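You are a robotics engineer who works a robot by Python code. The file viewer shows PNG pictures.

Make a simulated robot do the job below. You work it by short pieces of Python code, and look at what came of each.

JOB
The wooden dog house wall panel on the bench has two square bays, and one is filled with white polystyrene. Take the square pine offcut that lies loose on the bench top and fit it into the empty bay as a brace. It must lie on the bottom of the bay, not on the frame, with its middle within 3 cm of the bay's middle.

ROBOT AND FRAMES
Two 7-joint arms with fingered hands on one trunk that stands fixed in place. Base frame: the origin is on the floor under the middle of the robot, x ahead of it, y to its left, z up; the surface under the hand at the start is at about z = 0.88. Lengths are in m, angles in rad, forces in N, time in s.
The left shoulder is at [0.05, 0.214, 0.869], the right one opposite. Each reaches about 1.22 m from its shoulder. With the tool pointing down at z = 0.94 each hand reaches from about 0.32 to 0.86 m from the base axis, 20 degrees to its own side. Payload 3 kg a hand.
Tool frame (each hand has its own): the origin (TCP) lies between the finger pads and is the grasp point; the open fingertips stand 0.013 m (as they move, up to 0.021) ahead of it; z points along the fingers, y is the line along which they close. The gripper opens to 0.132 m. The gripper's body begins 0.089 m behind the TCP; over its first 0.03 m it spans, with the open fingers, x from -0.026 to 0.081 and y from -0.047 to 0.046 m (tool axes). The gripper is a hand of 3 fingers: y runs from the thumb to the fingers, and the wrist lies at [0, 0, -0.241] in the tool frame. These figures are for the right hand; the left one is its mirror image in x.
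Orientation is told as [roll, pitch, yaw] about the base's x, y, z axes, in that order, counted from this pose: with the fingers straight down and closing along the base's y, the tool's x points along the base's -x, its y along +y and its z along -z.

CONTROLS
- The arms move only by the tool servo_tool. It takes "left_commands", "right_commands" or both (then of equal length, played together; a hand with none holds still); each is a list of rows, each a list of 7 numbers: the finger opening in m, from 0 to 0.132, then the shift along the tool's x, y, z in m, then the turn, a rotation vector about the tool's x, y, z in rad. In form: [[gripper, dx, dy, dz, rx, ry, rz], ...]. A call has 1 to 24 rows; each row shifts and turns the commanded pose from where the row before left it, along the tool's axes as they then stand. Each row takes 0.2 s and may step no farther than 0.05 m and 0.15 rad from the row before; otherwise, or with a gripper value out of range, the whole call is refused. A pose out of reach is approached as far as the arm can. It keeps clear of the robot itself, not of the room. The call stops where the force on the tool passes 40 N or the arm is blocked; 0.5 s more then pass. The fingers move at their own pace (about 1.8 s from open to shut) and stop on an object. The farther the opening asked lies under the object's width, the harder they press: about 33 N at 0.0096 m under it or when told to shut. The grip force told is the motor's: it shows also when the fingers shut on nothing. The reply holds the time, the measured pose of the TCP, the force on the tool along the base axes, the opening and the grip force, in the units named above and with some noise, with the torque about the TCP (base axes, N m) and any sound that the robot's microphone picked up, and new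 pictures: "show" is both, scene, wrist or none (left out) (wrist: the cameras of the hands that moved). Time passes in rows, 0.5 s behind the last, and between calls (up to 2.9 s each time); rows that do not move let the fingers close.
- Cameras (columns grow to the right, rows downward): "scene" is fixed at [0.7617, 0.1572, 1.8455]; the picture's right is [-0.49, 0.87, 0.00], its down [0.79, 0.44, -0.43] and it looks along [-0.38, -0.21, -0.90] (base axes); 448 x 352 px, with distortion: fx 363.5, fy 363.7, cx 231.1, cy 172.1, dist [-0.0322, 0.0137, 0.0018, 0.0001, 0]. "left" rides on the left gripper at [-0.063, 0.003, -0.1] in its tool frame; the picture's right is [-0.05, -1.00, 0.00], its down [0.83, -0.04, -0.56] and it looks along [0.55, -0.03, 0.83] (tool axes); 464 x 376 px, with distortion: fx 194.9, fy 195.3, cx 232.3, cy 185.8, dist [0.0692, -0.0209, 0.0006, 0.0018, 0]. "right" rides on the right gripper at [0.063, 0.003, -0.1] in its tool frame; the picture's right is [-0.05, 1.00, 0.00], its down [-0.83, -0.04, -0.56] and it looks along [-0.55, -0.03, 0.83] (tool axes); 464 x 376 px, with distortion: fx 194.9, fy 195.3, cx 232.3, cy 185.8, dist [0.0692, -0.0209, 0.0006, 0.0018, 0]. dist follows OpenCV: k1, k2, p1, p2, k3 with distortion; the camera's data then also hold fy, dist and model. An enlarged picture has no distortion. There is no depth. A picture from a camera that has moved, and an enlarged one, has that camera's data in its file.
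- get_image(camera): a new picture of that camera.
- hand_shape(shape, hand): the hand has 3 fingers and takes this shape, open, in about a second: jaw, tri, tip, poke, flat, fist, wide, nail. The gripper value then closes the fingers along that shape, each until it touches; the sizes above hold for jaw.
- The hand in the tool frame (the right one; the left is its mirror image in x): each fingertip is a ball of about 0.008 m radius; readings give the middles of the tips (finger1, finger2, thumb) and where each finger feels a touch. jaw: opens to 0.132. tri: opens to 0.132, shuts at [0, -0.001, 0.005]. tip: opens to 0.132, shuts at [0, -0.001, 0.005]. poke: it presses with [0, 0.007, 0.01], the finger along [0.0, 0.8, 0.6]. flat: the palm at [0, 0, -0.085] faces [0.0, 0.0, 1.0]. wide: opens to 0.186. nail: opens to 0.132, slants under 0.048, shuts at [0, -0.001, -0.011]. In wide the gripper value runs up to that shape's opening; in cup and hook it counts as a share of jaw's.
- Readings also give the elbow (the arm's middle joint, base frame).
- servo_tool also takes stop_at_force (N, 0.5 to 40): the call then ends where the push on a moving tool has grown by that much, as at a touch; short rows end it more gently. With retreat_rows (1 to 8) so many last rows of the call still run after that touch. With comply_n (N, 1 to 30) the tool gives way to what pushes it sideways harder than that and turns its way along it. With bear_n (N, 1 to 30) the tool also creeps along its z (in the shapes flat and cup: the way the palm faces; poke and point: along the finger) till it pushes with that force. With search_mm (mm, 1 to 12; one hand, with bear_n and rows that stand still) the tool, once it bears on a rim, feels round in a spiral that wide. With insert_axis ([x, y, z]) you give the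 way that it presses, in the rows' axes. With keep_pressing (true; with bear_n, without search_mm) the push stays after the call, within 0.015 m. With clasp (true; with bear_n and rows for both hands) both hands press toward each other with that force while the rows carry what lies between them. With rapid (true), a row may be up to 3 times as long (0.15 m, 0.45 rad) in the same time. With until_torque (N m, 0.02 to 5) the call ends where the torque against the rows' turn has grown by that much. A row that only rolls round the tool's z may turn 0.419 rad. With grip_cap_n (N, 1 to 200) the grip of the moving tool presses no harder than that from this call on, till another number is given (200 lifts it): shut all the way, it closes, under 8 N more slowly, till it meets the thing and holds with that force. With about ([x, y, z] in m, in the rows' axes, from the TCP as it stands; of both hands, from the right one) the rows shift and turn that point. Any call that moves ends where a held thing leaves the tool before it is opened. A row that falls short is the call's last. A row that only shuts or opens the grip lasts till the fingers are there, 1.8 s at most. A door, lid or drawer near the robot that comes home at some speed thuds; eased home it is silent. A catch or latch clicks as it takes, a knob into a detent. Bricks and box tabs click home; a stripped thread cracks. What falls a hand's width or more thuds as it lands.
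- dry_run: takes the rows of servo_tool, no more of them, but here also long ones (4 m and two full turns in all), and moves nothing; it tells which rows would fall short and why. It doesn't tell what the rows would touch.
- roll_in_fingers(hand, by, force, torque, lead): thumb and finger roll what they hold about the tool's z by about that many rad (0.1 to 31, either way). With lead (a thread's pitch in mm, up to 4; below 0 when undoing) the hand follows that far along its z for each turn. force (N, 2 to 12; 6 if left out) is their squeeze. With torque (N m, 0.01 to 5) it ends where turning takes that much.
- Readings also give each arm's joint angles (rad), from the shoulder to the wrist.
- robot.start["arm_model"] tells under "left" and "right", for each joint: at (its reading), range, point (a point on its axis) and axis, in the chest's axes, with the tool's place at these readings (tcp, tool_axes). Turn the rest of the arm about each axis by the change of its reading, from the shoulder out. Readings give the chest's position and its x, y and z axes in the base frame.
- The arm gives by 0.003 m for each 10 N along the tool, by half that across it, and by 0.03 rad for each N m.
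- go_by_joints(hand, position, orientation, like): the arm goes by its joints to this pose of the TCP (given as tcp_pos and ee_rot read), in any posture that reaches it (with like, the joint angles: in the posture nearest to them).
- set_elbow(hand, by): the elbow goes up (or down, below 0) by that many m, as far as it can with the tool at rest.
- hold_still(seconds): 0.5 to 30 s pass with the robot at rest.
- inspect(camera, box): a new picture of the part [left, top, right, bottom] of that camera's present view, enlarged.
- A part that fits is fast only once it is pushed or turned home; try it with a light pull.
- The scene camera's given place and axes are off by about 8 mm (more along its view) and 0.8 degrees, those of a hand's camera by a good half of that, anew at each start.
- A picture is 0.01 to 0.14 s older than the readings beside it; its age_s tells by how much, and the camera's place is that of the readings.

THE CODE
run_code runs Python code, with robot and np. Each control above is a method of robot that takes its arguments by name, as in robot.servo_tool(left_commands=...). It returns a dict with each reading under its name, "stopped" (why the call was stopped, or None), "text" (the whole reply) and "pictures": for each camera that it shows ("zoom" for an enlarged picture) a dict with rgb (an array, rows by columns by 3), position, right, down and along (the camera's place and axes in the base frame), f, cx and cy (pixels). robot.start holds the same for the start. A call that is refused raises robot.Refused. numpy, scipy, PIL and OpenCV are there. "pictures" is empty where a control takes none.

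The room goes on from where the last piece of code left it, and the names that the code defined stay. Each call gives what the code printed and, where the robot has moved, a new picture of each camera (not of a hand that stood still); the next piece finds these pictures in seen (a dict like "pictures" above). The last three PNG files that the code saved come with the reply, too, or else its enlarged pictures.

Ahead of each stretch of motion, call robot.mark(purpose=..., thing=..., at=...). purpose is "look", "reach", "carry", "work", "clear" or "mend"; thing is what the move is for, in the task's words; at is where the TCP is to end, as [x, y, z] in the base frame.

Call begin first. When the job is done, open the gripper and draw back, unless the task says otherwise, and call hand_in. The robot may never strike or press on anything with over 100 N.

Request:
begin()

```text
The code runs in /workdir/runs/start0.
time_s: 0.0
left_tcp_pos: [0.5064, 0.1636, 1.1506]
left_ee_rot: [0.0, 0.001, 0.001]
left_wrist_force: [0.4, 0.3, -0.5]
left_ft_torque: [0.0, 0.0, 0.0]
left_grip_width: 0.1318
left_grip_force: 0.0
left_shape: jaw
left_fingertips: [[-0.0111, 0.0739, 0.0051], [0.0124, 0.0735, 0.0053], [-0.0003, -0.0751, 0.0038]]
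left_joint angles: [-0.117, 0.056, 0.005, 0.328, -0.01, 0.553, 1.684]
left_elbow: [0.2623, 0.1908, 1.4776]
right_tcp_pos: [0.4716, -0.2503, 1.1845]
right_ee_rot: [-0.001, -0.001, 0.001]
right_wrist_force: [0.1, 0.1, 0.0]
right_ft_torque: [0.03, -0.02, 0.01]
right_grip_width: 0.1318
right_grip_force: 0.1
right_shape: jaw
right_fingertips: [[0.0117, 0.0739, 0.0045], [-0.0122, 0.0747, 0.0047], [-0.0003, -0.0751, 0.0044]]
right_joint angles: [-0.017, 0.026, 0.063, 0.326, -0.126, 0.585, -1.585]
right_elbow: [0.2203, -0.2465, 1.4907]
chest position: [0.0009, 0.0004, 0.954]
chest axes: [[1.0, 0.0, 0.0], [0.0, 1.0, 0.0], [0.0, 0.0, 1.0]]
at 0 s; pictures: scene, right, left
```

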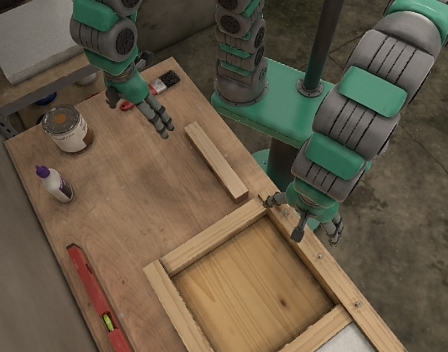

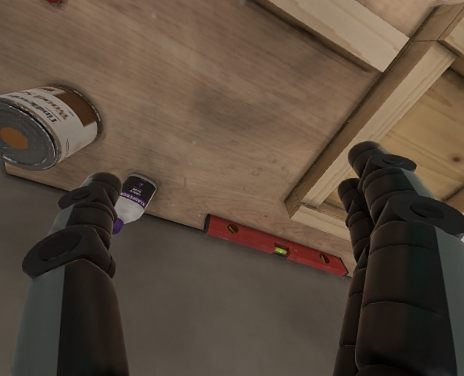

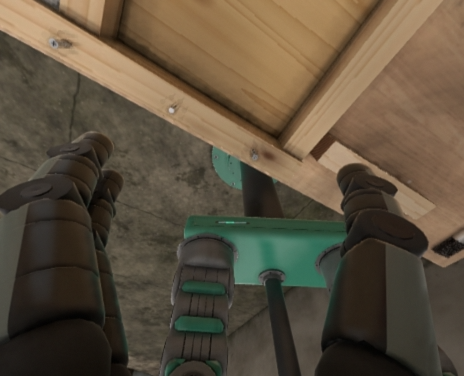

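```python
from PIL import Image
import cv2
print(robot.start.keys())
for k,v in robot.start['pictures'].items():
    print(k,{a:b for a,b in v.items() if a!='rgb'})
print(robot.start['arm_model'])
def save(p,name,s=1):
    im=Image.fromarray(p['rgb'].astype(np.uint8))
    if s!=1: im=im.resize((im.width*s,im.height*s),Image.LANCZOS)
    im.save(name)
save(robot.start['pictures']['scene'],'scene0.png',3)
save(robot.start['pictures']['left'],'left0.png',3)
save(robot.start['pictures']['right'],'right0.png',3)
```

```text
dict_keys(['stopped', 'text', 'time_s', 'left_tcp_pos', 'left_ee_rot', 'left_wrist_force', 'left_ft_torque', 'left_grip_width', 'left_grip_force', 'left_shape', 'left_fingertips', 'left_joint angles', 'left_elbow', 'right_tcp_pos', 'right_ee_rot', 'right_wrist_force', 'right_ft_torque', 'right_grip_width', 'right_grip_force', 'right_shape', 'right_fingertips', 'right_joint angles', 'right_elbow', 'chest position', 'chest axes', 'pictures', 'arm_model'])
scene {'position': array([0.7617, 0.1572, 1.8455]), 'right': array([-0.4867,  0.8736,  0.    ]), 'down': array([ 0.788 ,  0.439 , -0.4317]), 'along': array([-0.3771, -0.2101, -0.902 ]), 'f': 363.5, 'cx': 231.1, 'cy': 172.1, 'fy': 363.7, 'dist': array([-0.0322,  0.0137,  0.0018,  0.0001,  0.    ]), 'model': 'radial', 'age_s': 0.028}
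right {'position': array([ 0.4097, -0.2473,  1.2851]), 'right': array([ 0.0516,  0.9987, -0.0014]), 'down': array([ 0.8316, -0.0422,  0.5536]), 'along': array([ 0.5529, -0.0298, -0.8328]), 'f': 194.9, 'cx': 232.3, 'cy': 185.8, 'fy': 195.3, 'dist': array([ 0.0692, -0.0209,  0.0006,  0.0018,  0.    ]), 'model': 'radial', 'age_s': 0.047}
left {'position': array([0.5694, 0.1667, 1.2512]), 'right': array([ 5.120e-02, -9.986e-01, -9.000e-04]), 'down': array([-0.8304, -0.0431,  0.5555]), 'along': array([-0.5547, -0.0276, -0.8316]), 'f': 194.9, 'cx': 232.3, 'cy': 185.8, 'fy': 195.3, 'dist': array([ 0.0692, -0.0209,  0.0006,  0.0018,  0.    ]), 'model': 'radial', 'age_s': 0.025}
{'left': {'at': [-0.11641, 0.05637, 0.00524, 0.32795, -0.01012, 0.55379, 1.68459], 'range': [[-2.46091, 2.46091], [-0.41888, 0.64577], [-0.62832, 0.62832], [-0.29671, 0.64577], [-2.86234, 2.86234], [-0.68068, 0.68068], [-3.00197, 3.00197]], 'point': [[0.05, 0.2138, -0.085], [0.0627, 0.2123, 0.1509], [0.088, 0.2097, 0.3003], [0.2609, 0.1921, 0.5237], [0.3358, 0.1835, 0.5306], [0.5075, 0.1639, 0.4382], [0.5075, 0.1639, 0.3782]], 'axis': [[0.0, 0.0, 1.0], [0.3484, 2.9797, 0.0], [-1.9582, 0.2289, 0.3362], [0.4576, 3.9735, -0.0407], [-0.9895, 0.113, -0.0901], [0.3405, 2.9806, -0.0002], [0.0001, 0.0001, 1.0]], 'slides': [False, False, False, False, False, False, False], 'tcp': [0.5075, 0.1639, 0.1968], 'tool_axes': [[-1.0, 0.0, 0.0001], [0.0, 1.0, -0.0001], [-0.0001, -0.0001, -1.0]]}, 'right': {'at': [-0.01833, 0.02601, 0.06231, 0.32673, -0.12654, 0.58486, -1.58563], 'range': [[-2.46091, 2.46091], [-0.41888, 0.64577], [-0.62832, 0.62832], [-0.29671, 0.64577], [-2.86234, 2.86234], [-0.68068, 0.68068], [-3.00197, 3.00197]], 'point': [[0.05, -0.2137, -0.085], [0.0559, -0.2136, 0.1514], [0.0678, -0.2181, 0.3023], [0.2206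, -0.2464, 0.539], [0.2951, -0.2475, 0.5529], [0.471, -0.2501, 0.4721], [0.471, -0.2501, 0.4121]], 'axis': [[0.0, 0.0, -1.0], [-0.0548, 2.9995, 0.0], [1.9935, 0.0364, -0.1563], [-0.0337, 3.969, 0.496], [0.9831, -0.0145, 0.1827], [0.0442, 2.9997, -0.0001], [-0.0001, 0.0, -1.0]], 'slides': [False, False, False, False, False, False, False], 'tcp': [0.471, -0.2501, 0.2307], 'tool_axes': [[-1.0, 0.0, 0.0001], [0.0, 1.0, 0.0], [-0.0001, 0.0, -1.0]]}}
at 0 s; pictures: scene0.png, left0.png, right0.png
```

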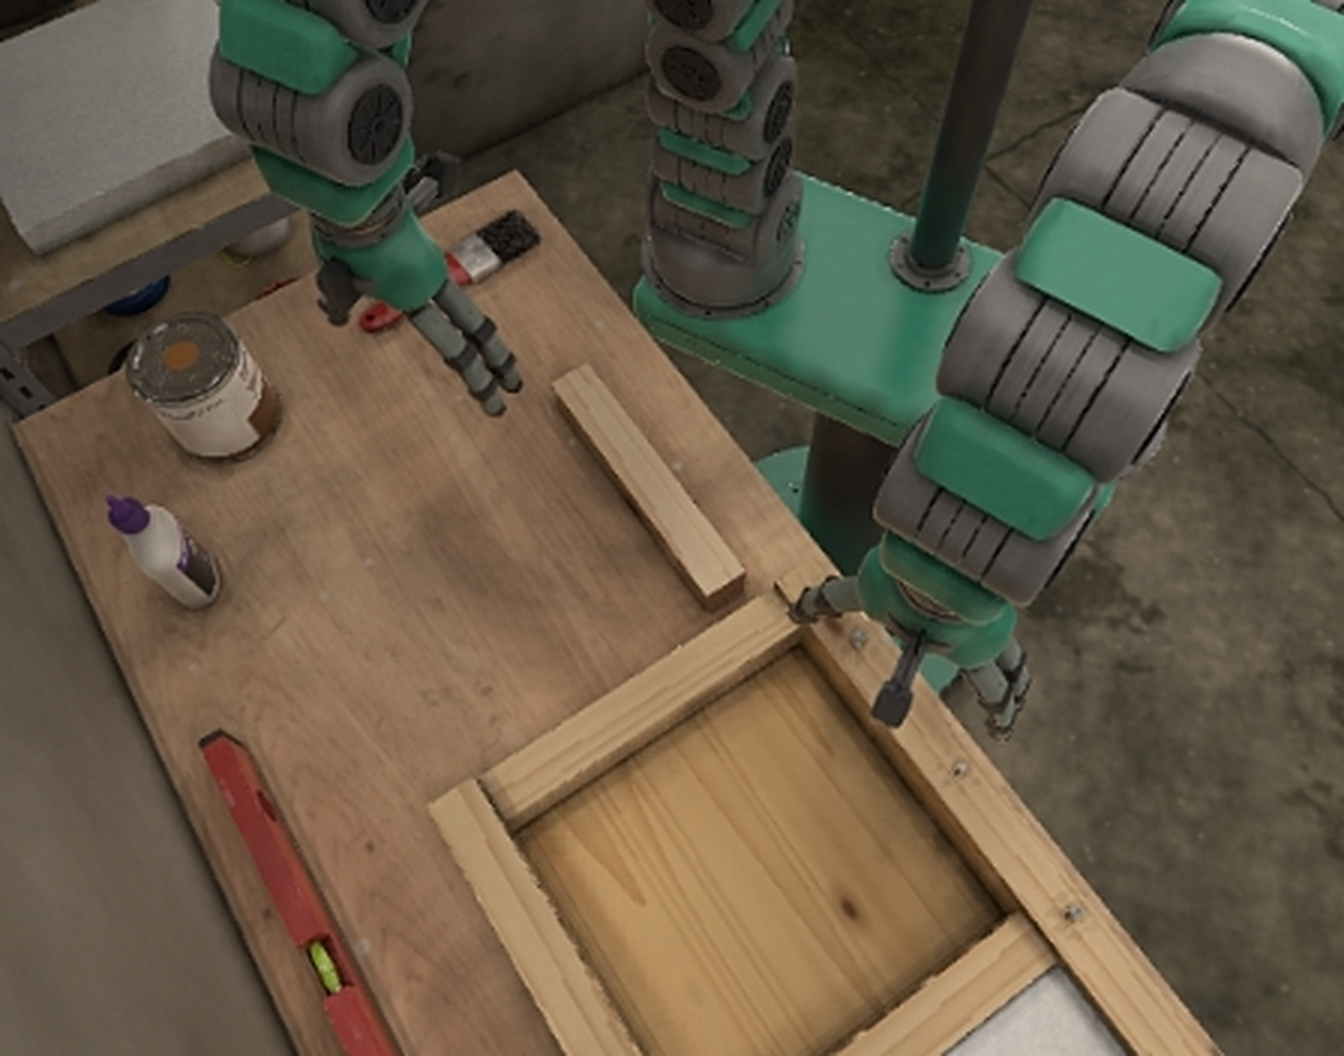

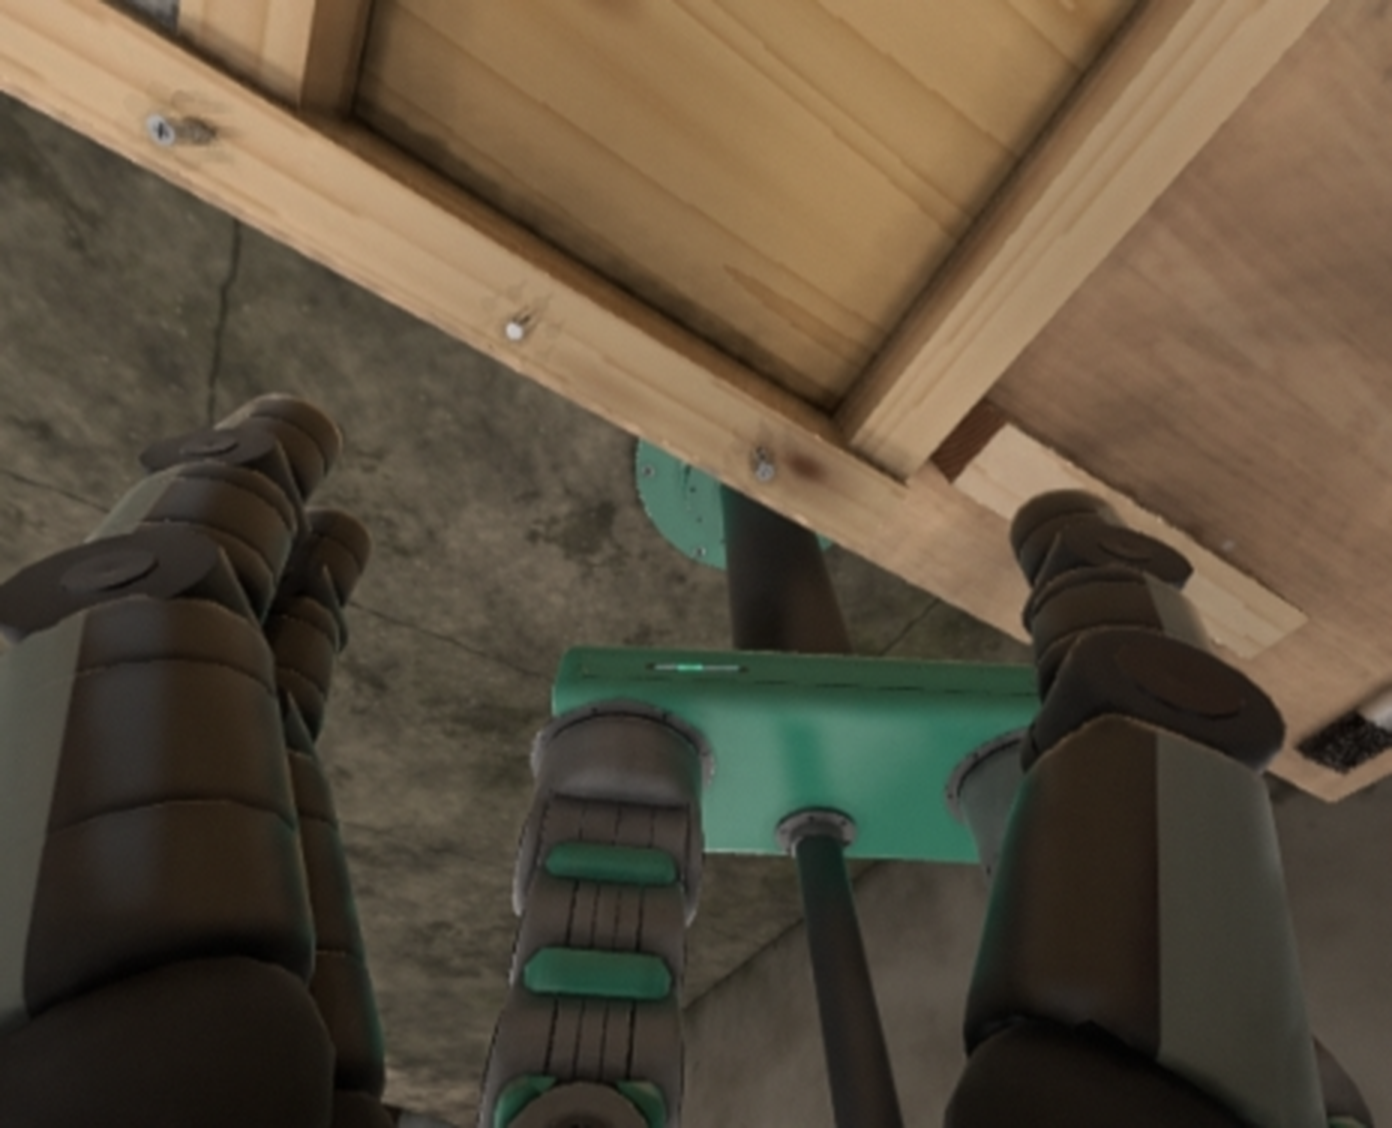

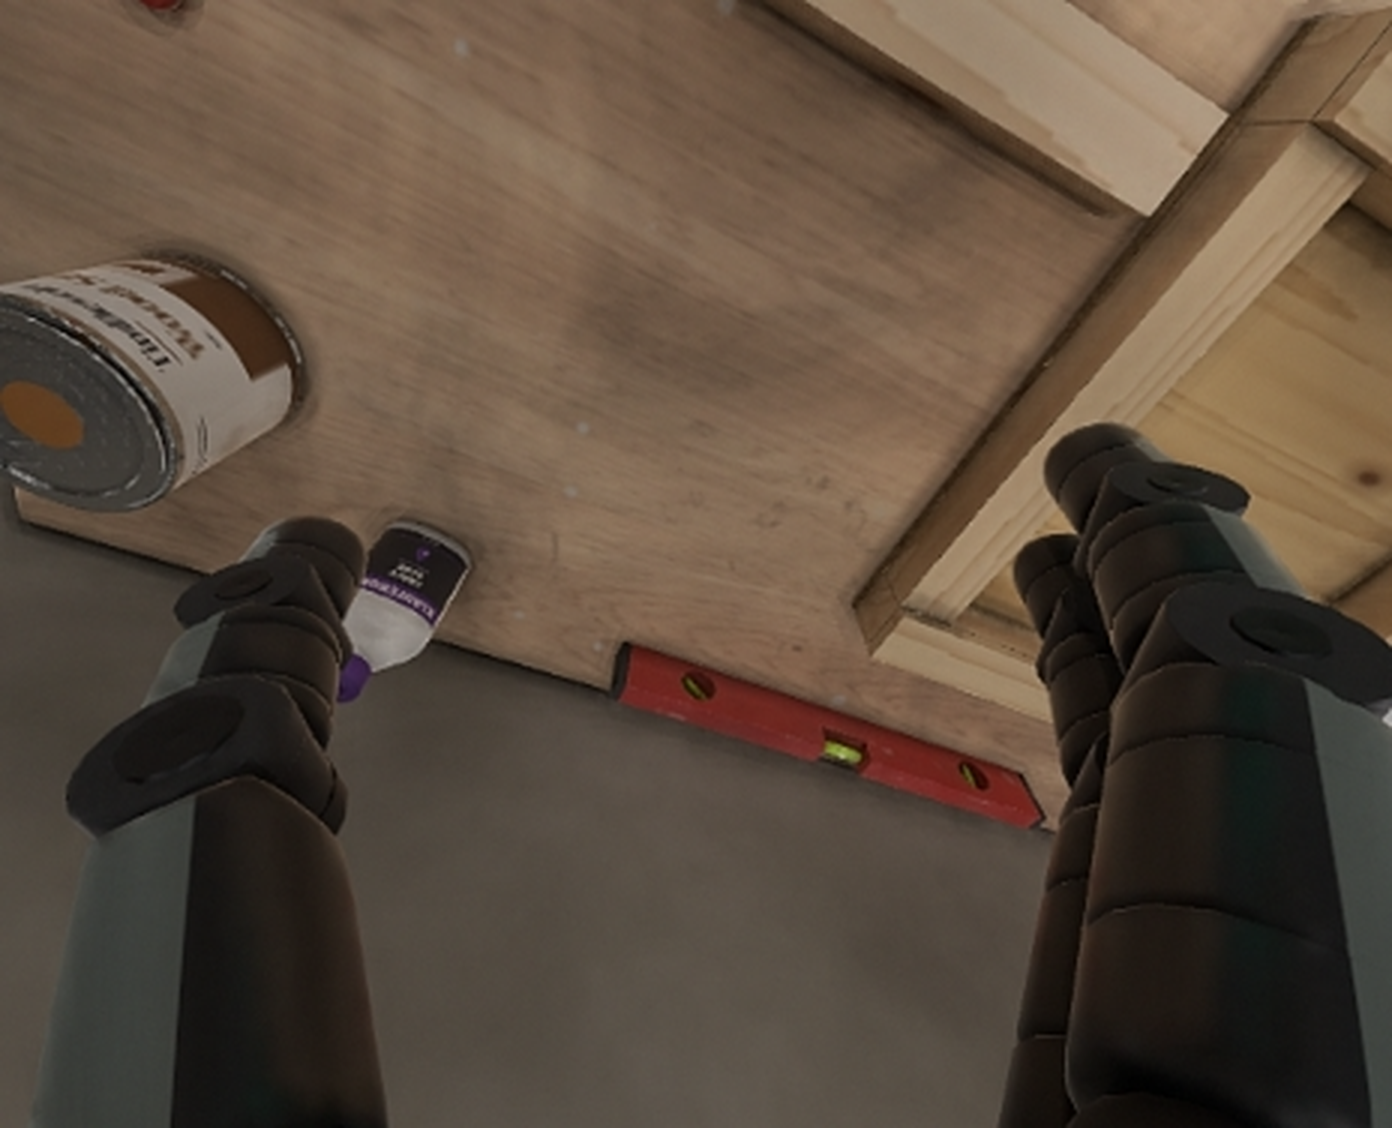

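```python
Z={}
def zoom(cam,box,name):
    r=robot.inspect(camera=cam,box=box)
    p=r['pictures']['zoom']
    Z[name]=p
    print(name,p['rgb'].shape,{a:b for a,b in p.items() if a!='rgb'})
    save(p,name+'.png', 2 if p['rgb'].shape[1]<600 else 1)
    return p
zoom('scene',[170,110,280,220],'s_stick')
zoom('scene',[130,180,370,352],'s_bay')
zoom('left',[250,110,464,250],'l_stick')
```

```text
s_stick (352, 448, 3) {'position': array([0.7617, 0.1572, 1.8455]), 'right': array([-0.4867,  0.8736,  0.    ]), 'down': array([ 0.788 ,  0.439 , -0.4317]), 'along': array([-0.3771, -0.2101, -0.902 ]), 'f': 1161.4, 'cx': 243.4, 'cy': 198.8, 'age_s': 0.028}
s_bay (352, 448, 3) {'position': array([0.7617, 0.1572, 1.8455]), 'right': array([-0.4867,  0.8736,  0.    ]), 'down': array([ 0.788 ,  0.439 , -0.4317]), 'along': array([-0.3771, -0.2101, -0.902 ]), 'f': 673.0, 'cx': 188.5, 'cy': 8.9, 'age_s': 0.028}
l_stick (380, 464, 3) {'position': array([0.5694, 0.1667, 1.2512]), 'right': array([ 5.120e-02, -9.986e-01, -9.000e-04]), 'down': array([-0.8304, -0.0431,  0.5555]), 'along': array([-0.5547, -0.0276, -0.8316]), 'f': 449.7, 'cx': -40.4, 'cy': 203.1, 'age_s': 0.025}
at 0 s; pictures: s_stick.png, s_bay.png, l_stick.png
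```

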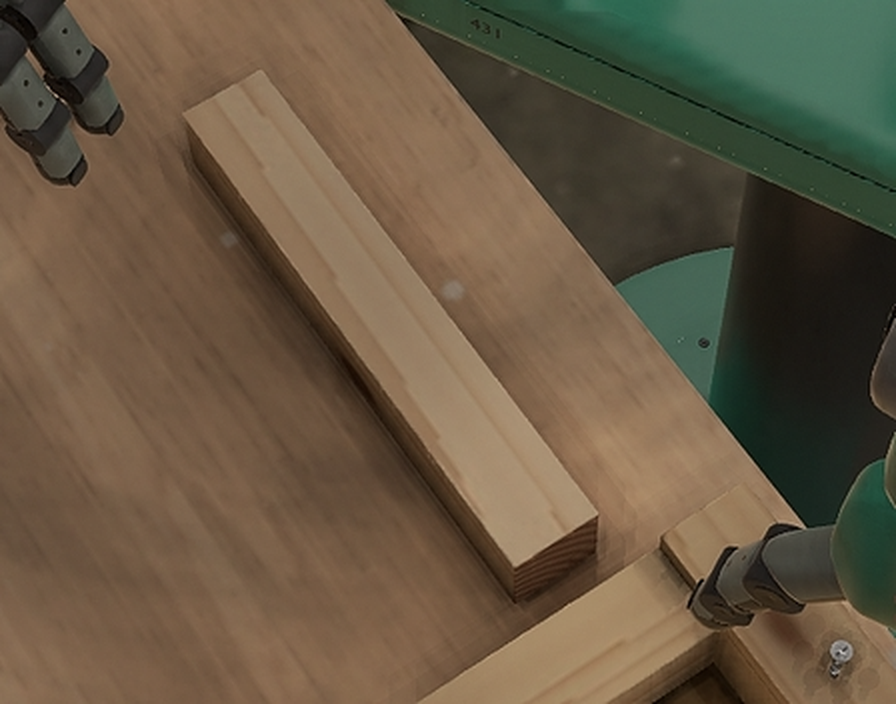

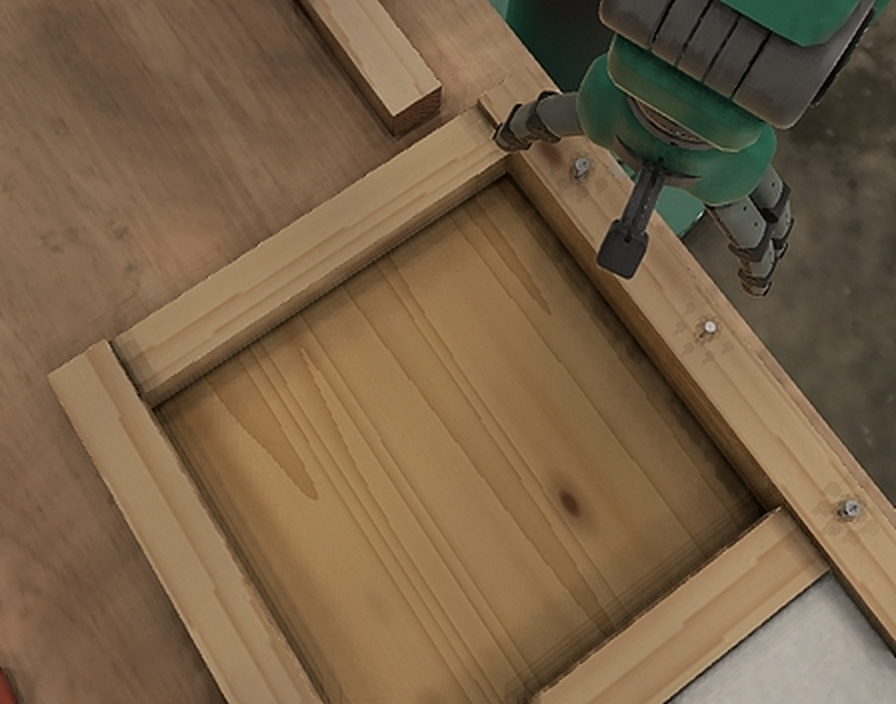

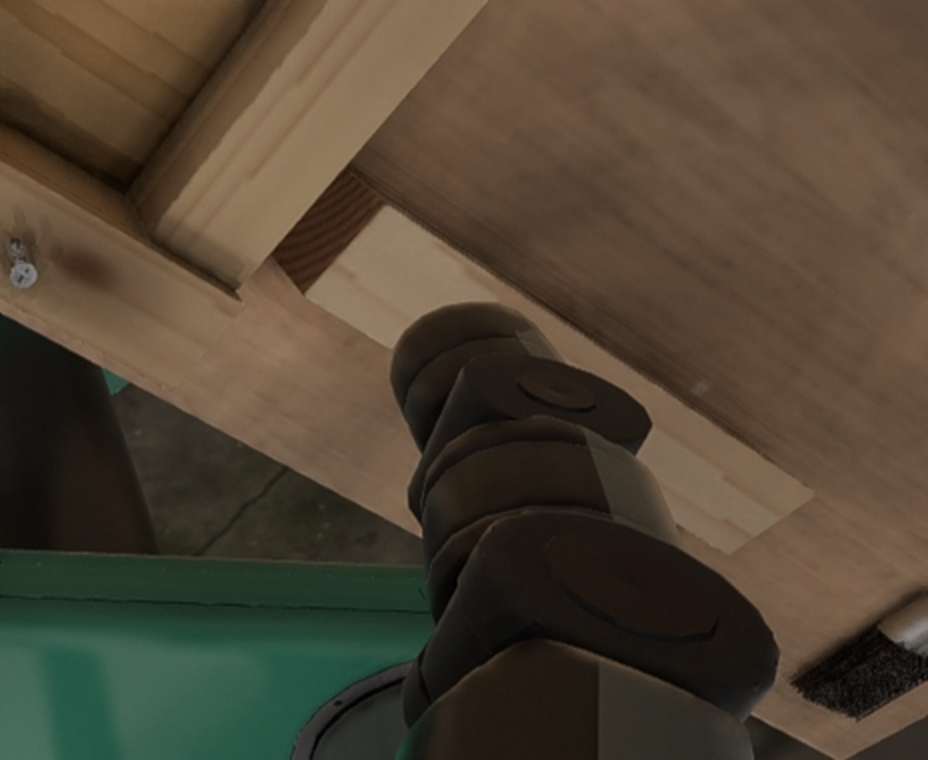

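```python
zoom('right',[250,0,464,170],'r_stick')
zoom('left',[30,0,330,200],'l_bay')
zoom('right',[250,120,420,280],'r_corner')
```

```text
r_stick (380, 464, 3) {'position': array([ 0.4097, -0.2473,  1.2851]), 'right': array([ 0.0516,  0.9987, -0.0014]), 'down': array([ 0.8316, -0.0422,  0.5536]), 'along': array([ 0.5529, -0.0298, -0.8328]), 'f': 447.7, 'cx': -38.4, 'cy': 411.7, 'age_s': 0.047}
l_bay (380, 464, 3) {'position': array([0.5694, 0.1667, 1.2512]), 'right': array([ 5.120e-02, -9.986e-01, -9.000e-04]), 'down': array([-0.8304, -0.0431,  0.5555]), 'along': array([-0.5547, -0.0276, -0.8316]), 'f': 311.9, 'cx': 310.4, 'cy': 292.8, 'age_s': 0.025}
r_corner (380, 464, 3) {'position': array([ 0.4097, -0.2473,  1.2851]), 'right': array([ 0.0516,  0.9987, -0.0014]), 'down': array([ 0.8316, -0.0422,  0.5536]), 'along': array([ 0.5529, -0.0298, -0.8328]), 'f': 469.9, 'cx': -4.9, 'cy': 157.1, 'age_s': 0.047}
at 0 s; pictures: r_stick.png, l_bay.png, r_corner.png
```

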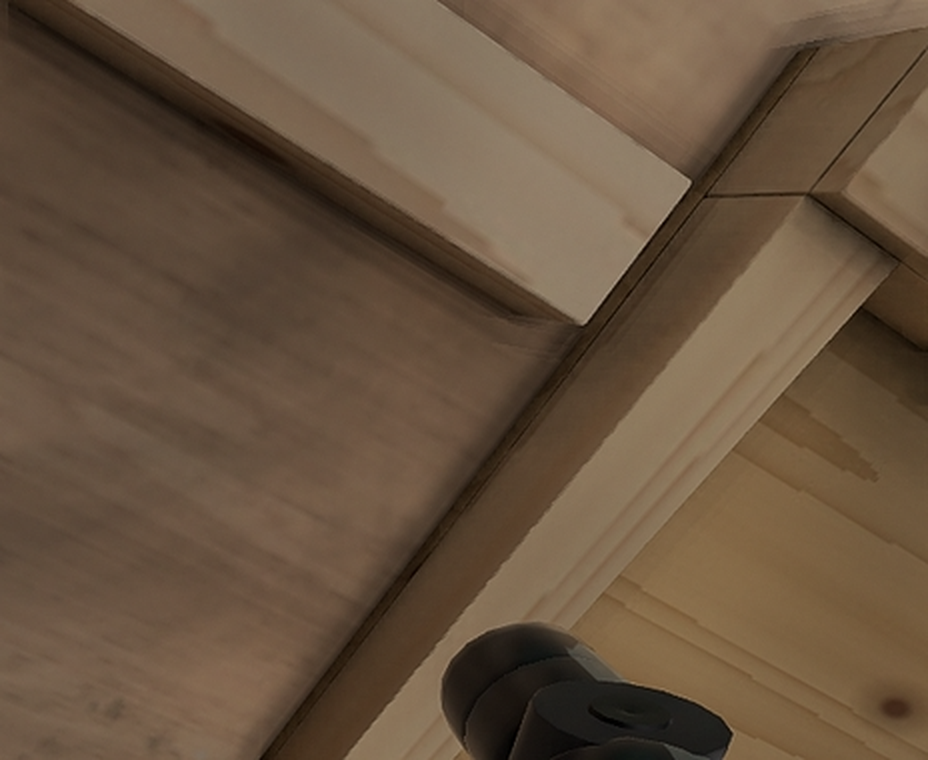

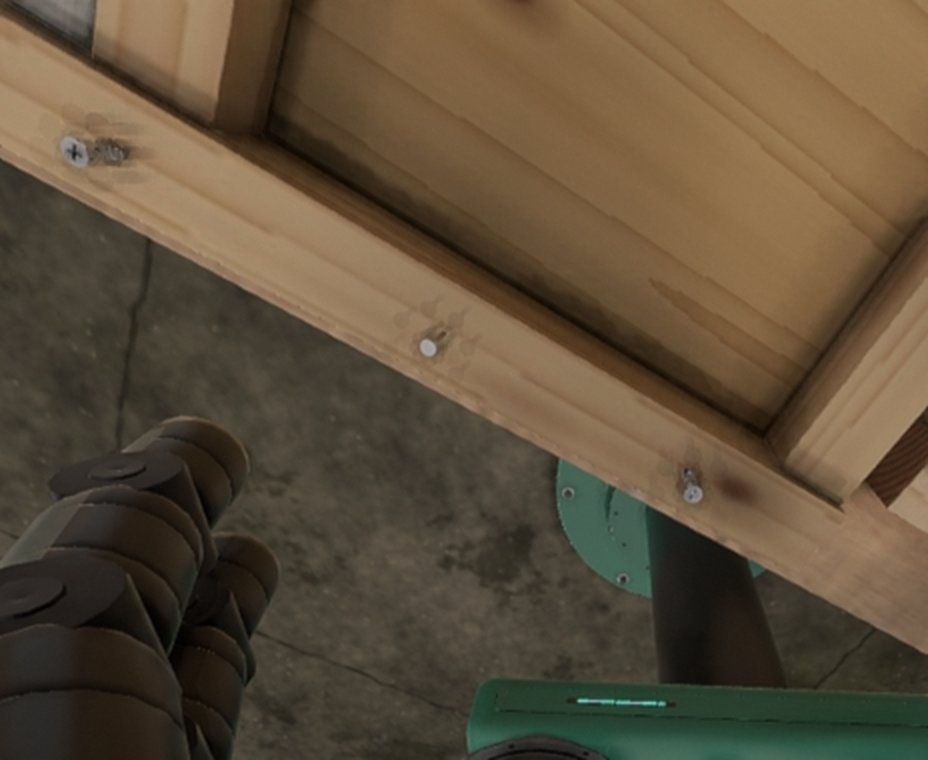

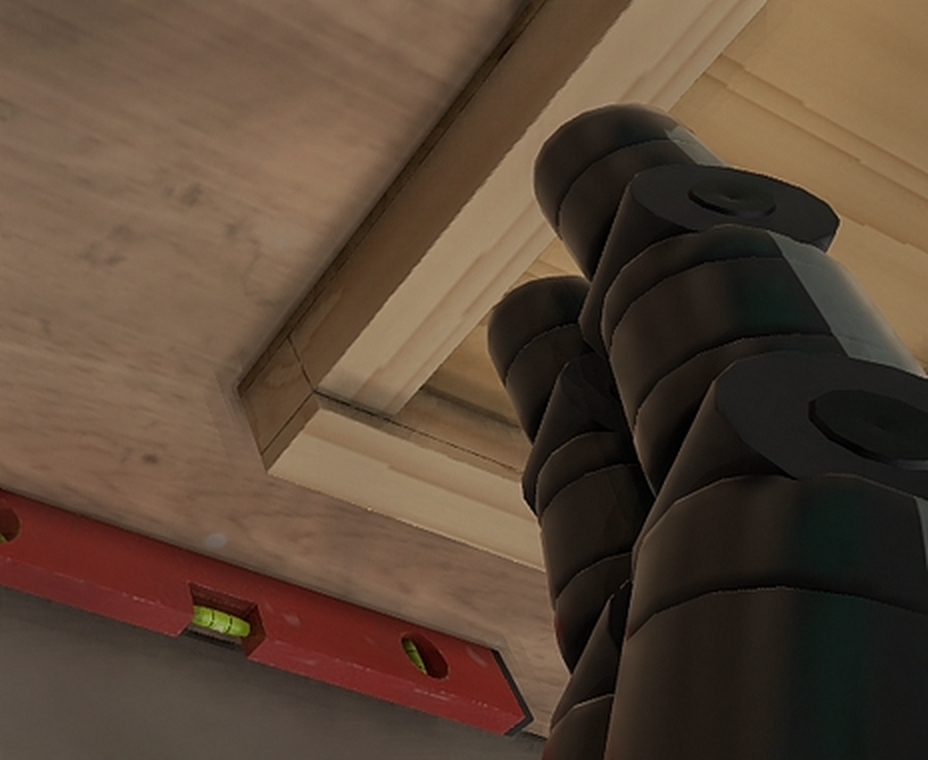

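```python
def ray(p,u,v,s=2):
    u=(u+0.5)/s-0.5; v=(v+0.5)/s-0.5
    if 'dist' in p:
        K=np.array([[p['f'],0,p['cx']],[0,p['fy'],p['cy']],[0,0,1]])
        x,y=cv2.undistortPoints(np.array([[[u,v]]],float),K,np.array(p['dist']))[0,0]
    else:
        x=(u-p['cx'])/p['f']; y=(v-p['cy'])/p['f']
    d=np.array(p['along'])+x*np.array(p['right'])+y*np.array(p['down'])
    return np.array(p['position']),d/np.linalg.norm(d)
def tri(rs):
    A=np.zeros((3,3));b=np.zeros(3)
    for o,d in rs:
        M=np.eye(3)-np.outer(d,d);A+=M;b+=M@o
    X=np.linalg.solve(A,b)
    return X,[round(float(np.linalg.norm(np.cross(X-o,d))),4) for o,d in rs]
def onz(r,z):
    o,d=r;return o+d*(z-o[2])/d[2]
np.set_printoptions(precision=4,suppress=True)
obs={
'A':[('s_stick',184,113),('l_stick',815,493)],
'B':[('s_stick',262,70),('l_stick',730,553)],
'C':[('s_stick',598,513),('l_stick',304,294),('r_stick',691,183)],
'D':[('s_stick',514,568),('l_stick',388,204),('r_stick',583,325)],
'Db':[('s_stick',515,602),('l_stick',353,168),('r_stick',512,315)],
'knot':[('s_bay',570,503),('r_stick',895,708)],
'screw1':[('s_bay',582,165),('l_bay',693,493)],
'nail':[('s_bay',710,327),('l_bay',428,347)],
'screw2':[('s_bay',851,510),('l_bay',73,151)],
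'floorcorner':[('s_bay',508,175),('l_bay',767,432)],
'outer':[('s_bay',49,376),('r_corner',268,472)],
'midstud':[('s_bay',780,508),('l_bay',214,126)],
'midstud2':[('s_bay',831,572),('l_bay',93,60)],
'studtop':[('s_bay',141,395),('r_corner',398,415)],
'studout':[('s_bay',111,341),('r_corner',316,391)],
}
for k,v in obs.items():
    print(k,*tri([ray(Z[n],u,w) for n,u,w in v]))
    if len(v)==3: print('   LR',*tri([ray(Z[n],u,w) for n,u,w in v[1:]]))
```

```text
A [ 0.3279 -0.2482  0.9365] [0.0051, 0.0051]
B [ 0.2903 -0.2297  0.9365] [0.0053, 0.0053]
C [0.4085 0.0064 0.9239] [0.0083, 0.0058, 0.0026]
   LR [0.4117 0.0037 0.9231] [0.0016, 0.0016]
D [ 0.4482 -0.0138  0.9245] [0.0088, 0.0057, 0.0034]
   LR [ 0.4513 -0.0171  0.9234] [0.0014, 0.0014]
Db [ 0.4479 -0.0154  0.8831] [0.0106, 0.0069, 0.0041]
   LR [ 0.4512 -0.02    0.8825] [0.0017, 0.0017]
knot [0.6215 0.2186 0.8915] [0.008, 0.008]
screw1 [0.4246 0.1258 0.9531] [0.0069, 0.0069]
nail [0.4987 0.245  0.9896] [0.0079, 0.0079]
screw2 [0.5582 0.3619 0.9879] [0.0078, 0.0078]
floorcorner [0.4553 0.0872 0.946 ] [0.0073, 0.0073]
outer [ 0.7238 -0.1225  0.9483] [0.0102, 0.0102]
midstud [0.5693 0.3301 0.9528] [0.0078, 0.0078]
midstud2 [0.5875 0.3732 0.9458] [0.0077, 0.0077]
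studtop [ 0.7031 -0.0627  0.9365] [0.0074, 0.0074]
studout [ 0.6844 -0.1021  0.9369] [0.0099, 0.0099]
at 0 s; pictures: none, as the robot has not moved
```

```python
zoom('scene',[235,185,295,235],'s_c1')
zoom('scene',[130,240,200,300],'s_c2')
zoom('scene',[260,280,380,352],'s_c3')
```

```text
s_c1 (352, 448, 3) {'position': array([0.7617, 0.1572, 1.8455]), 'right': array([-0.4867,  0.8736,  0.    ]), 'down': array([ 0.788 ,  0.439 , -0.4317]), 'along': array([-0.3771, -0.2101, -0.902 ]), 'f': 2557.5, 'cx': -14.9, 'cy': -90.7, 'age_s': 0.028}
s_c2 (352, 448, 3) {'position': array([0.7617, 0.1572, 1.8455]), 'right': array([-0.4867,  0.8736,  0.    ]), 'down': array([ 0.788 ,  0.439 , -0.4317]), 'along': array([-0.3771, -0.2101, -0.902 ]), 'f': 2118.8, 'cx': 610.8, 'cy': -395.8, 'age_s': 0.028}
s_c3 (352, 448, 3) {'position': array([0.7617, 0.1572, 1.8455]), 'right': array([-0.4867,  0.8736,  0.    ]), 'down': array([ 0.788 ,  0.439 , -0.4317]), 'along': array([-0.3771, -0.2101, -0.902 ]), 'f': 1342.7, 'cx': -107.1, 'cy': -332.6, 'age_s': 0.028}
at 0 s; pictures: s_c1.png, s_c2.png, s_c3.png
```

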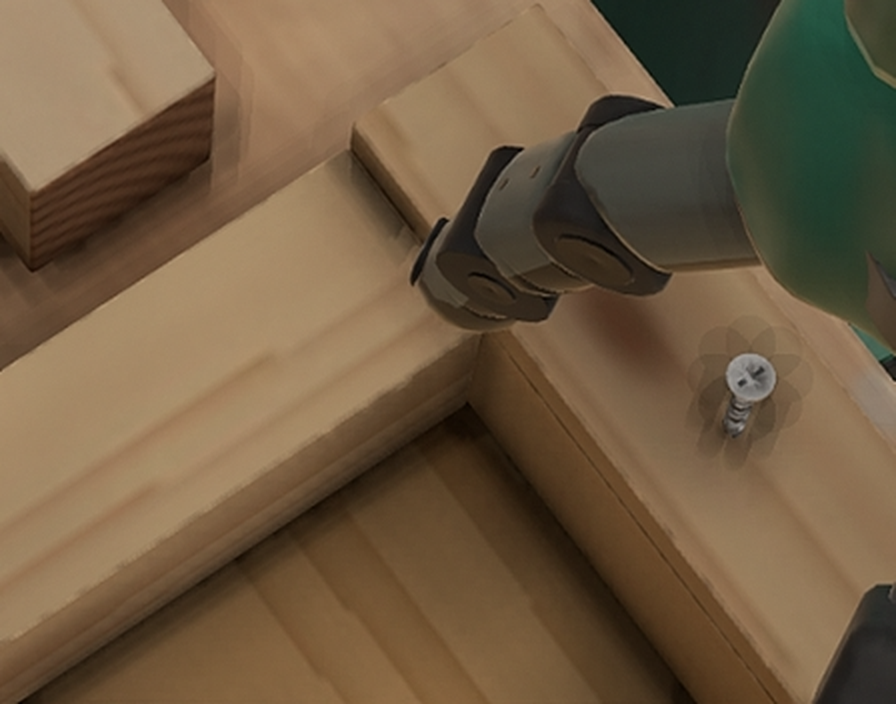

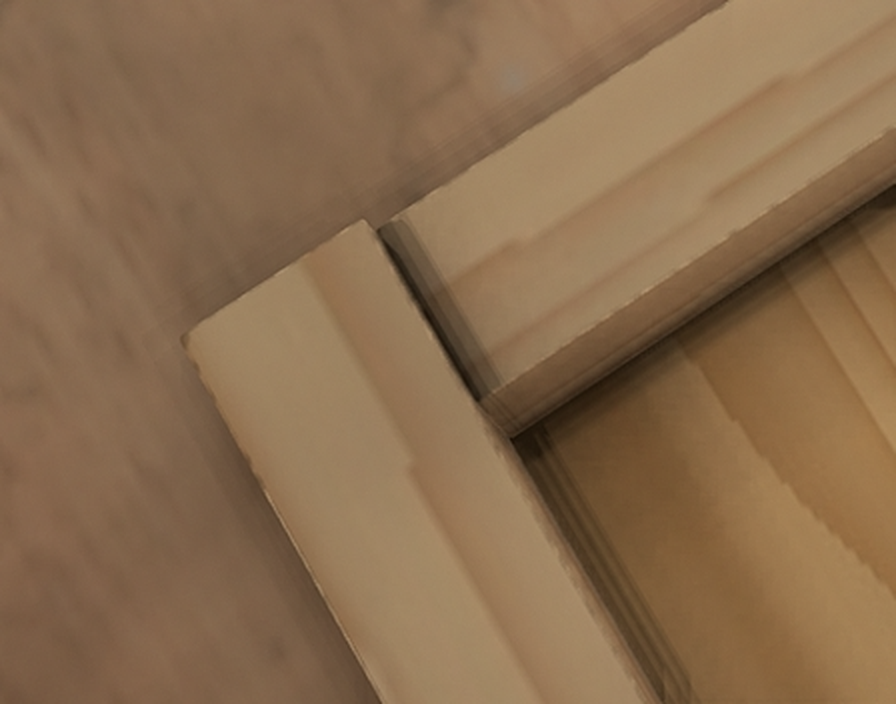

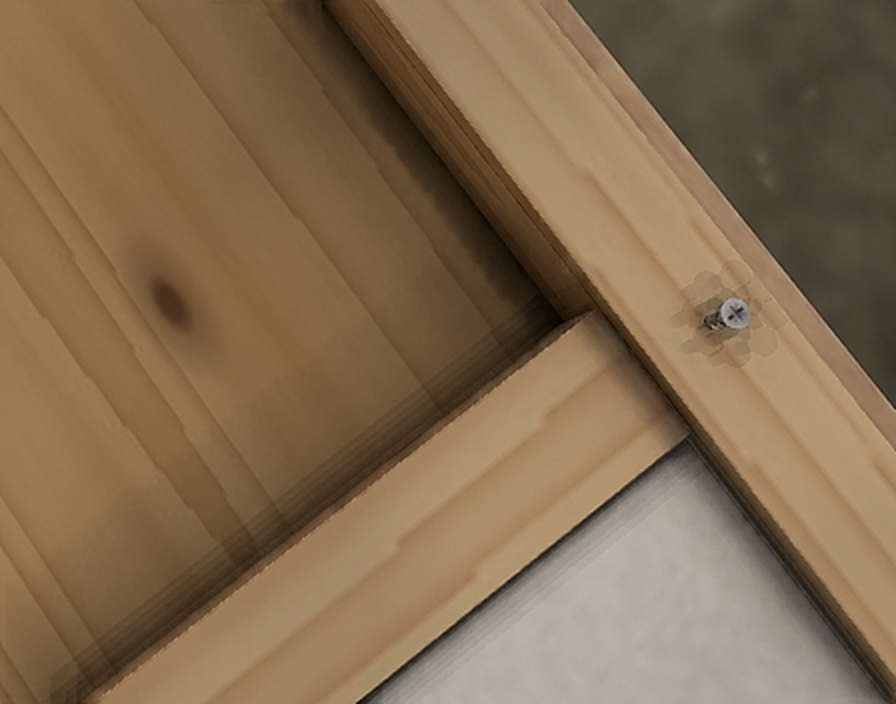

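```python
from scipy.optimize import least_squares
from scipy.spatial.transform import Rotation as Rot
names=['px','py','pa','Lu','Lv','w','w2','zf','zs','zr','zt','sx','sy','sa','sl','sw','sh','ku','kv','s1u','s1v','s1z','nu','nv','nz','s2u','s2v','s2z','e1','e2']
x0=dict(px=.455,py=.06,pa=1.1,Lu=.29,Lv=.29,w=.045,w2=.045,zf=.89,zs=.93,zr=.94,zt=.88,sx=.37,sy=-.12,sa=1.1,sl=.265,sw=.044,sh=.04,ku=.2,kv=.08,s1u=.04,s1v=-.02,s1z=.96,nu=.16,nv=-.02,nz=.96,s2u=.3,s2v=-.02,s2z=.96,e1=.25,e2=0.2)
def PP(m,u,v,z):
    a=m['pa'];return np.array([m['px']+u*np.cos(a)+v*np.sin(a),m['py']+u*np.sin(a)-v*np.cos(a),z])
def SS(m,u,v,z):
    a=m['sa'];u=u*m['sl']/2;v=v*m['sw']/2
    return np.array([m['sx']+u*np.cos(a)+v*np.sin(a),m['sy']+u*np.sin(a)-v*np.cos(a),m['zt']+z*m['sh']])
OB=[
(lambda m:SS(m,-1,1,1),[('s_stick',184,113),('l_stick',815,493)]),
(lambda m:SS(m,-1,-1,1),[('s_stick',262,70),('l_stick',730,553)]),
(lambda m:SS(m,1,-1,1),[('s_stick',598,513),('l_stick',304,294),('r_stick',691,183)]),
(lambda m:SS(m,1,1,1),[('s_stick',514,568),('l_stick',388,204),('r_stick',583,325)]),
(lambda m:SS(m,1,1,0),[('s_stick',515,602),('l_stick',353,168),('r_stick',512,315)]),
(lambda m:SS(m,1,-1,0),[('s_c1',210,157)]),
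(lambda m:PP(m,0,0,m['zf']),[('s_c1',468,404),('l_bay',767,432)]),
(lambda m:PP(m,-m['w'],0,m['zs']),[('s_c1',349,150),('r_stick',809,194)]),
(lambda m:PP(m,-m['w'],0,m['zr']),[('s_c1',355,124),('r_stick',842,194)]),
(lambda m:PP(m,0,0,m['zs']),[('r_stick',897,263)]),
(lambda m:PP(m,-m['w'],m['Lv']+m['w2'],m['zr']),[('s_c2',184,341),('r_corner',268,472)]),
(lambda m:PP(m,-m['w'],m['Lv'],m['zr']),[('s_c2',364,220),('r_corner',322,408)]),
(lambda m:PP(m,0,m['Lv'],m['zs']),[('r_corner',398,415)]),
(lambda m:PP(m,-m['w'],m['Lv'],m['zs']),[('r_corner',316,391)]),
(lambda m:PP(m,-m['w'],m['Lv']+m['w2'],m['zt']),[('r_corner',234,388)]),
(lambda m:PP(m,m['Lu'],0,m['zs']),[('s_c3',595,310),('l_bay',214,126)]),
(lambda m:PP(m,m['Lu'],0,m['zf']),[('l_bay',265,133)]),
(lambda m:PP(m,m['Lu']+m['w'],0,m['zs']),[('s_c3',690,436),('l_bay',93,60)]),
(lambda m:PP(m,m['Lu'],m['e1'],m['zs']),[('s_c3',100,700)]),
(lambda m:PP(m,m['e2'],m['Lv'],m['zr']),[('s_bay',322,700)]),
(lambda m:PP(m,m['ku'],m['kv'],m['zf']),[('s_c3',170,300),('r_stick',895,708)]),
(lambda m:PP(m,m['s1u'],m['s1v'],m['s1z']),[('s_c1',751,377),('l_bay',693,493)]),
(lambda m:PP(m,m['nu'],m['nv'],m['nz']),[('s_bay',710,327),('l_bay',428,347)]),
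(lambda m:PP(m,m['s2u'],m['s2v'],m['s2z']),[('s_c3',736,314),('l_bay',73,151)]),
]
cams='slr'
def corr(p,c):
    R=np.array([p['right'],p['down'],p['along']]).T
    U,_,Vt=np.linalg.svd(R);R=U@Vt
    return np.array(p['position'])+R@c[:3], R@Rot.from_rotvec(c[3:]).as_matrix()
def proj(p,c,X,s=2):
    o,R=corr(p,c);q=R.T@(X-o)
    return (np.array([p['f']*q[0]/q[2]+p['cx'],p['f']*q[1]/q[2]+p['cy']])+0.5)*s-0.5
def unpack(x):
    m=dict(zip(names,x[:len(names)]));C={c:x[len(names)+6*i:len(names)+6*i+6] for i,c in enumerate(cams)}
    return m,C
def res(x,verbose=False):
    m,C=unpack(x);r=[]
    for f,ol in OB:
        X=f(m)
        for n,u,v in ol:
            e=proj(Z[n],C[n[0]],X)-[u,v]
            if verbose: print(n,u,v,e.round(1))
            r+=list(e/(2*Z[n]['f'])/(0.001 if n[0]=='s' else 0.002))
    for c in cams:
        k=1 if c=='s' else .55
        r+=list(C[c][:3]/(np.array([.005,.005,.008])*k))+list(C[c][3:]/(.009*k))
    r.append((m['zt']-.88)/.01)
    return np.array(r)
sol=least_squares(res,np.r_[[x0[n] for n in names],np.zeros(18)],loss='soft_l1')
m,C=unpack(sol.x);res(sol.x,True)
sd=np.sqrt(np.diag(np.linalg.inv(sol.jac.T@sol.jac)))
for n,s in zip(names,sd): print(n,round(m[n],4),round(s,4))
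print(C)
print('bay centre',PP(m,m['Lu']/2,m['Lv']/2,m['zf']))
```

```text
s_stick 184 113 [-0.7  0.6]
l_stick 815 493 [ 1.6 -0.1]
s_stick 262 70 [ 0.7 -0.9]
l_stick 730 553 [-2.2  0.2]
s_stick 598 513 [0.3 1.5]
l_stick 304 294 [ 2.8 -0.1]
r_stick 691 183 [-0.8 -0.5]
s_stick 514 568 [ 0.4 -0. ]
l_stick 388 204 [ 1.8 -0.4]
r_stick 583 325 [-0.1 -0.9]
s_stick 515 602 [-0.4  0.9]
l_stick 353 168 [-7.9 -2.6]
r_stick 512 315 [ 2.7 -1. ]
s_c1 210 157 [-1.3 -1. ]
s_c1 468 404 [-0.8  0.1]
l_bay 767 432 [-1.9  5.5]
s_c1 349 150 [-0.6 -0.9]
r_stick 809 194 [-2.3  1.2]
s_c1 355 124 [-2.9  0.1]
r_stick 842 194 [-0.4  0. ]
r_stick 897 263 [1.9 0.5]
s_c2 184 341 [-0.5 -2.1]
r_corner 268 472 [-0.2  1.5]
s_c2 364 220 [ 6.9 -2.5]
r_corner 322 408 [ 1.9 -1.5]
r_corner 398 415 [-5.4  4. ]
r_corner 316 391 [-0.3 -2.1]
r_corner 234 388 [3.7 0.4]
s_c3 595 310 [2.3 0.6]
l_bay 214 126 [-0.9  2. ]
l_bay 265 133 [0.3 0.1]
s_c3 690 436 [ 0.7 -3.2]
l_bay 93 60 [ 0.9 -3.2]
s_c3 100 700 [0.4 0.5]
s_bay 322 700 [-2.2  0.8]
s_c3 170 300 [ 0.2 -0.1]
r_stick 895 708 [-0.1  0.1]
s_c1 751 377 [ 0.2 -0.1]
l_bay 693 493 [ 0. -0.]
s_bay 710 327 [-0.2  0.3]
l_bay 428 347 [-0.1  0.2]
s_c3 736 314 [-0.4  0.3]
l_bay 73 151 [-0.1  0.1]
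px 0.4383 0.0028
py 0.0734 0.0027
pa 1.0939 0.0041
Lu 0.2934 0.0031
Lv 0.3085 0.0032
w 0.0443 0.0007
w2 0.0454 0.0011
zf 0.8901 0.0049
zs 0.9351 0.0042
zr 0.9481 0.004
zt 0.8822 0.0047
sx 0.3683 0.0032
sy -0.1309 0.003
sa 1.0919 0.0046
sl 0.278 0.003
sw 0.0441 0.0006
sh 0.0432 0.0017
ku 0.2127 0.0024
kv 0.1052 0.0014
s1u 0.0418 0.003
s1v -0.0274 0.0035
s1z 0.9618 0.0104
nu 0.1799 0.002
nv -0.0197 0.0023
nz 0.9853 0.0079
s2u 0.3148 0.0035
s2v -0.0224 0.0009
s2z 0.9785 0.0044
e1 0.2008 0.0023
e2 0.2189 0.0026
{'s': array([-0.005 , -0.0015, -0.0142, -0.0047, -0.0075,  0.0142]), 'l': array([ 0.0003,  0.0009,  0.0007, -0.0022,  0.0007, -0.0009]), 'r': array([ 0.0015, -0.0005,  0.0047, -0.002 ,  0.003 ,  0.0005])}
bay centre [0.6426 0.1329 0.8901]
at 0 s; pictures: none, as the robot has not moved
```

```python
R0=np.diag([-1.,1,-1])
def Rt(rpy): return Rot.from_euler('xyz',rpy).as_matrix()@R0
def rows_from(poses,p,R):
    rows=[]
    for g,q,Q in poses:
        rows.append([float(g),*map(float,R.T@(np.array(q)-p)),*map(float,Rot.from_matrix(R.T@Q).as_rotvec())]);p=np.array(q);R=Q
    return rows
st=robot.start
S=np.array([m['sx'],m['sy'],0.905]);Bc=PP(m,m['Lu']/2,m['Lv']/2,0.913)
up=np.array([0,0,1.])
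for hand,yaw in [('left',m['sa']-np.pi),('right',m['sa'])]:
    Q=Rt([0,0,yaw])
    poses=[(.09,S+.1*up,Q),(.09,S,Q),(.04,S+.1*up,Q),(.04,Bc+.1*up,Q),(.04,Bc,Q),(.09,Bc+.15*up,Q)]
    rows=rows_from(poses,np.array(st[hand+'_tcp_pos']),Rt(st[hand+'_ee_rot']))
    print(hand,robot.dry_run(**{hand+'_commands':rows})['text'])
```

```text
left every row is in reach
left fingertips at the last pose, as now bent (base frame): [[0.704, 0.088, 1.058], [0.715, 0.109, 1.058], [0.577, 0.168, 1.059]]
right every row is in reach
right fingertips at the last pose, as now bent (base frame): [[0.571, 0.157, 1.058], [0.582, 0.178, 1.058], [0.709, 0.098, 1.059]]
at 0 s; pictures: scene
```

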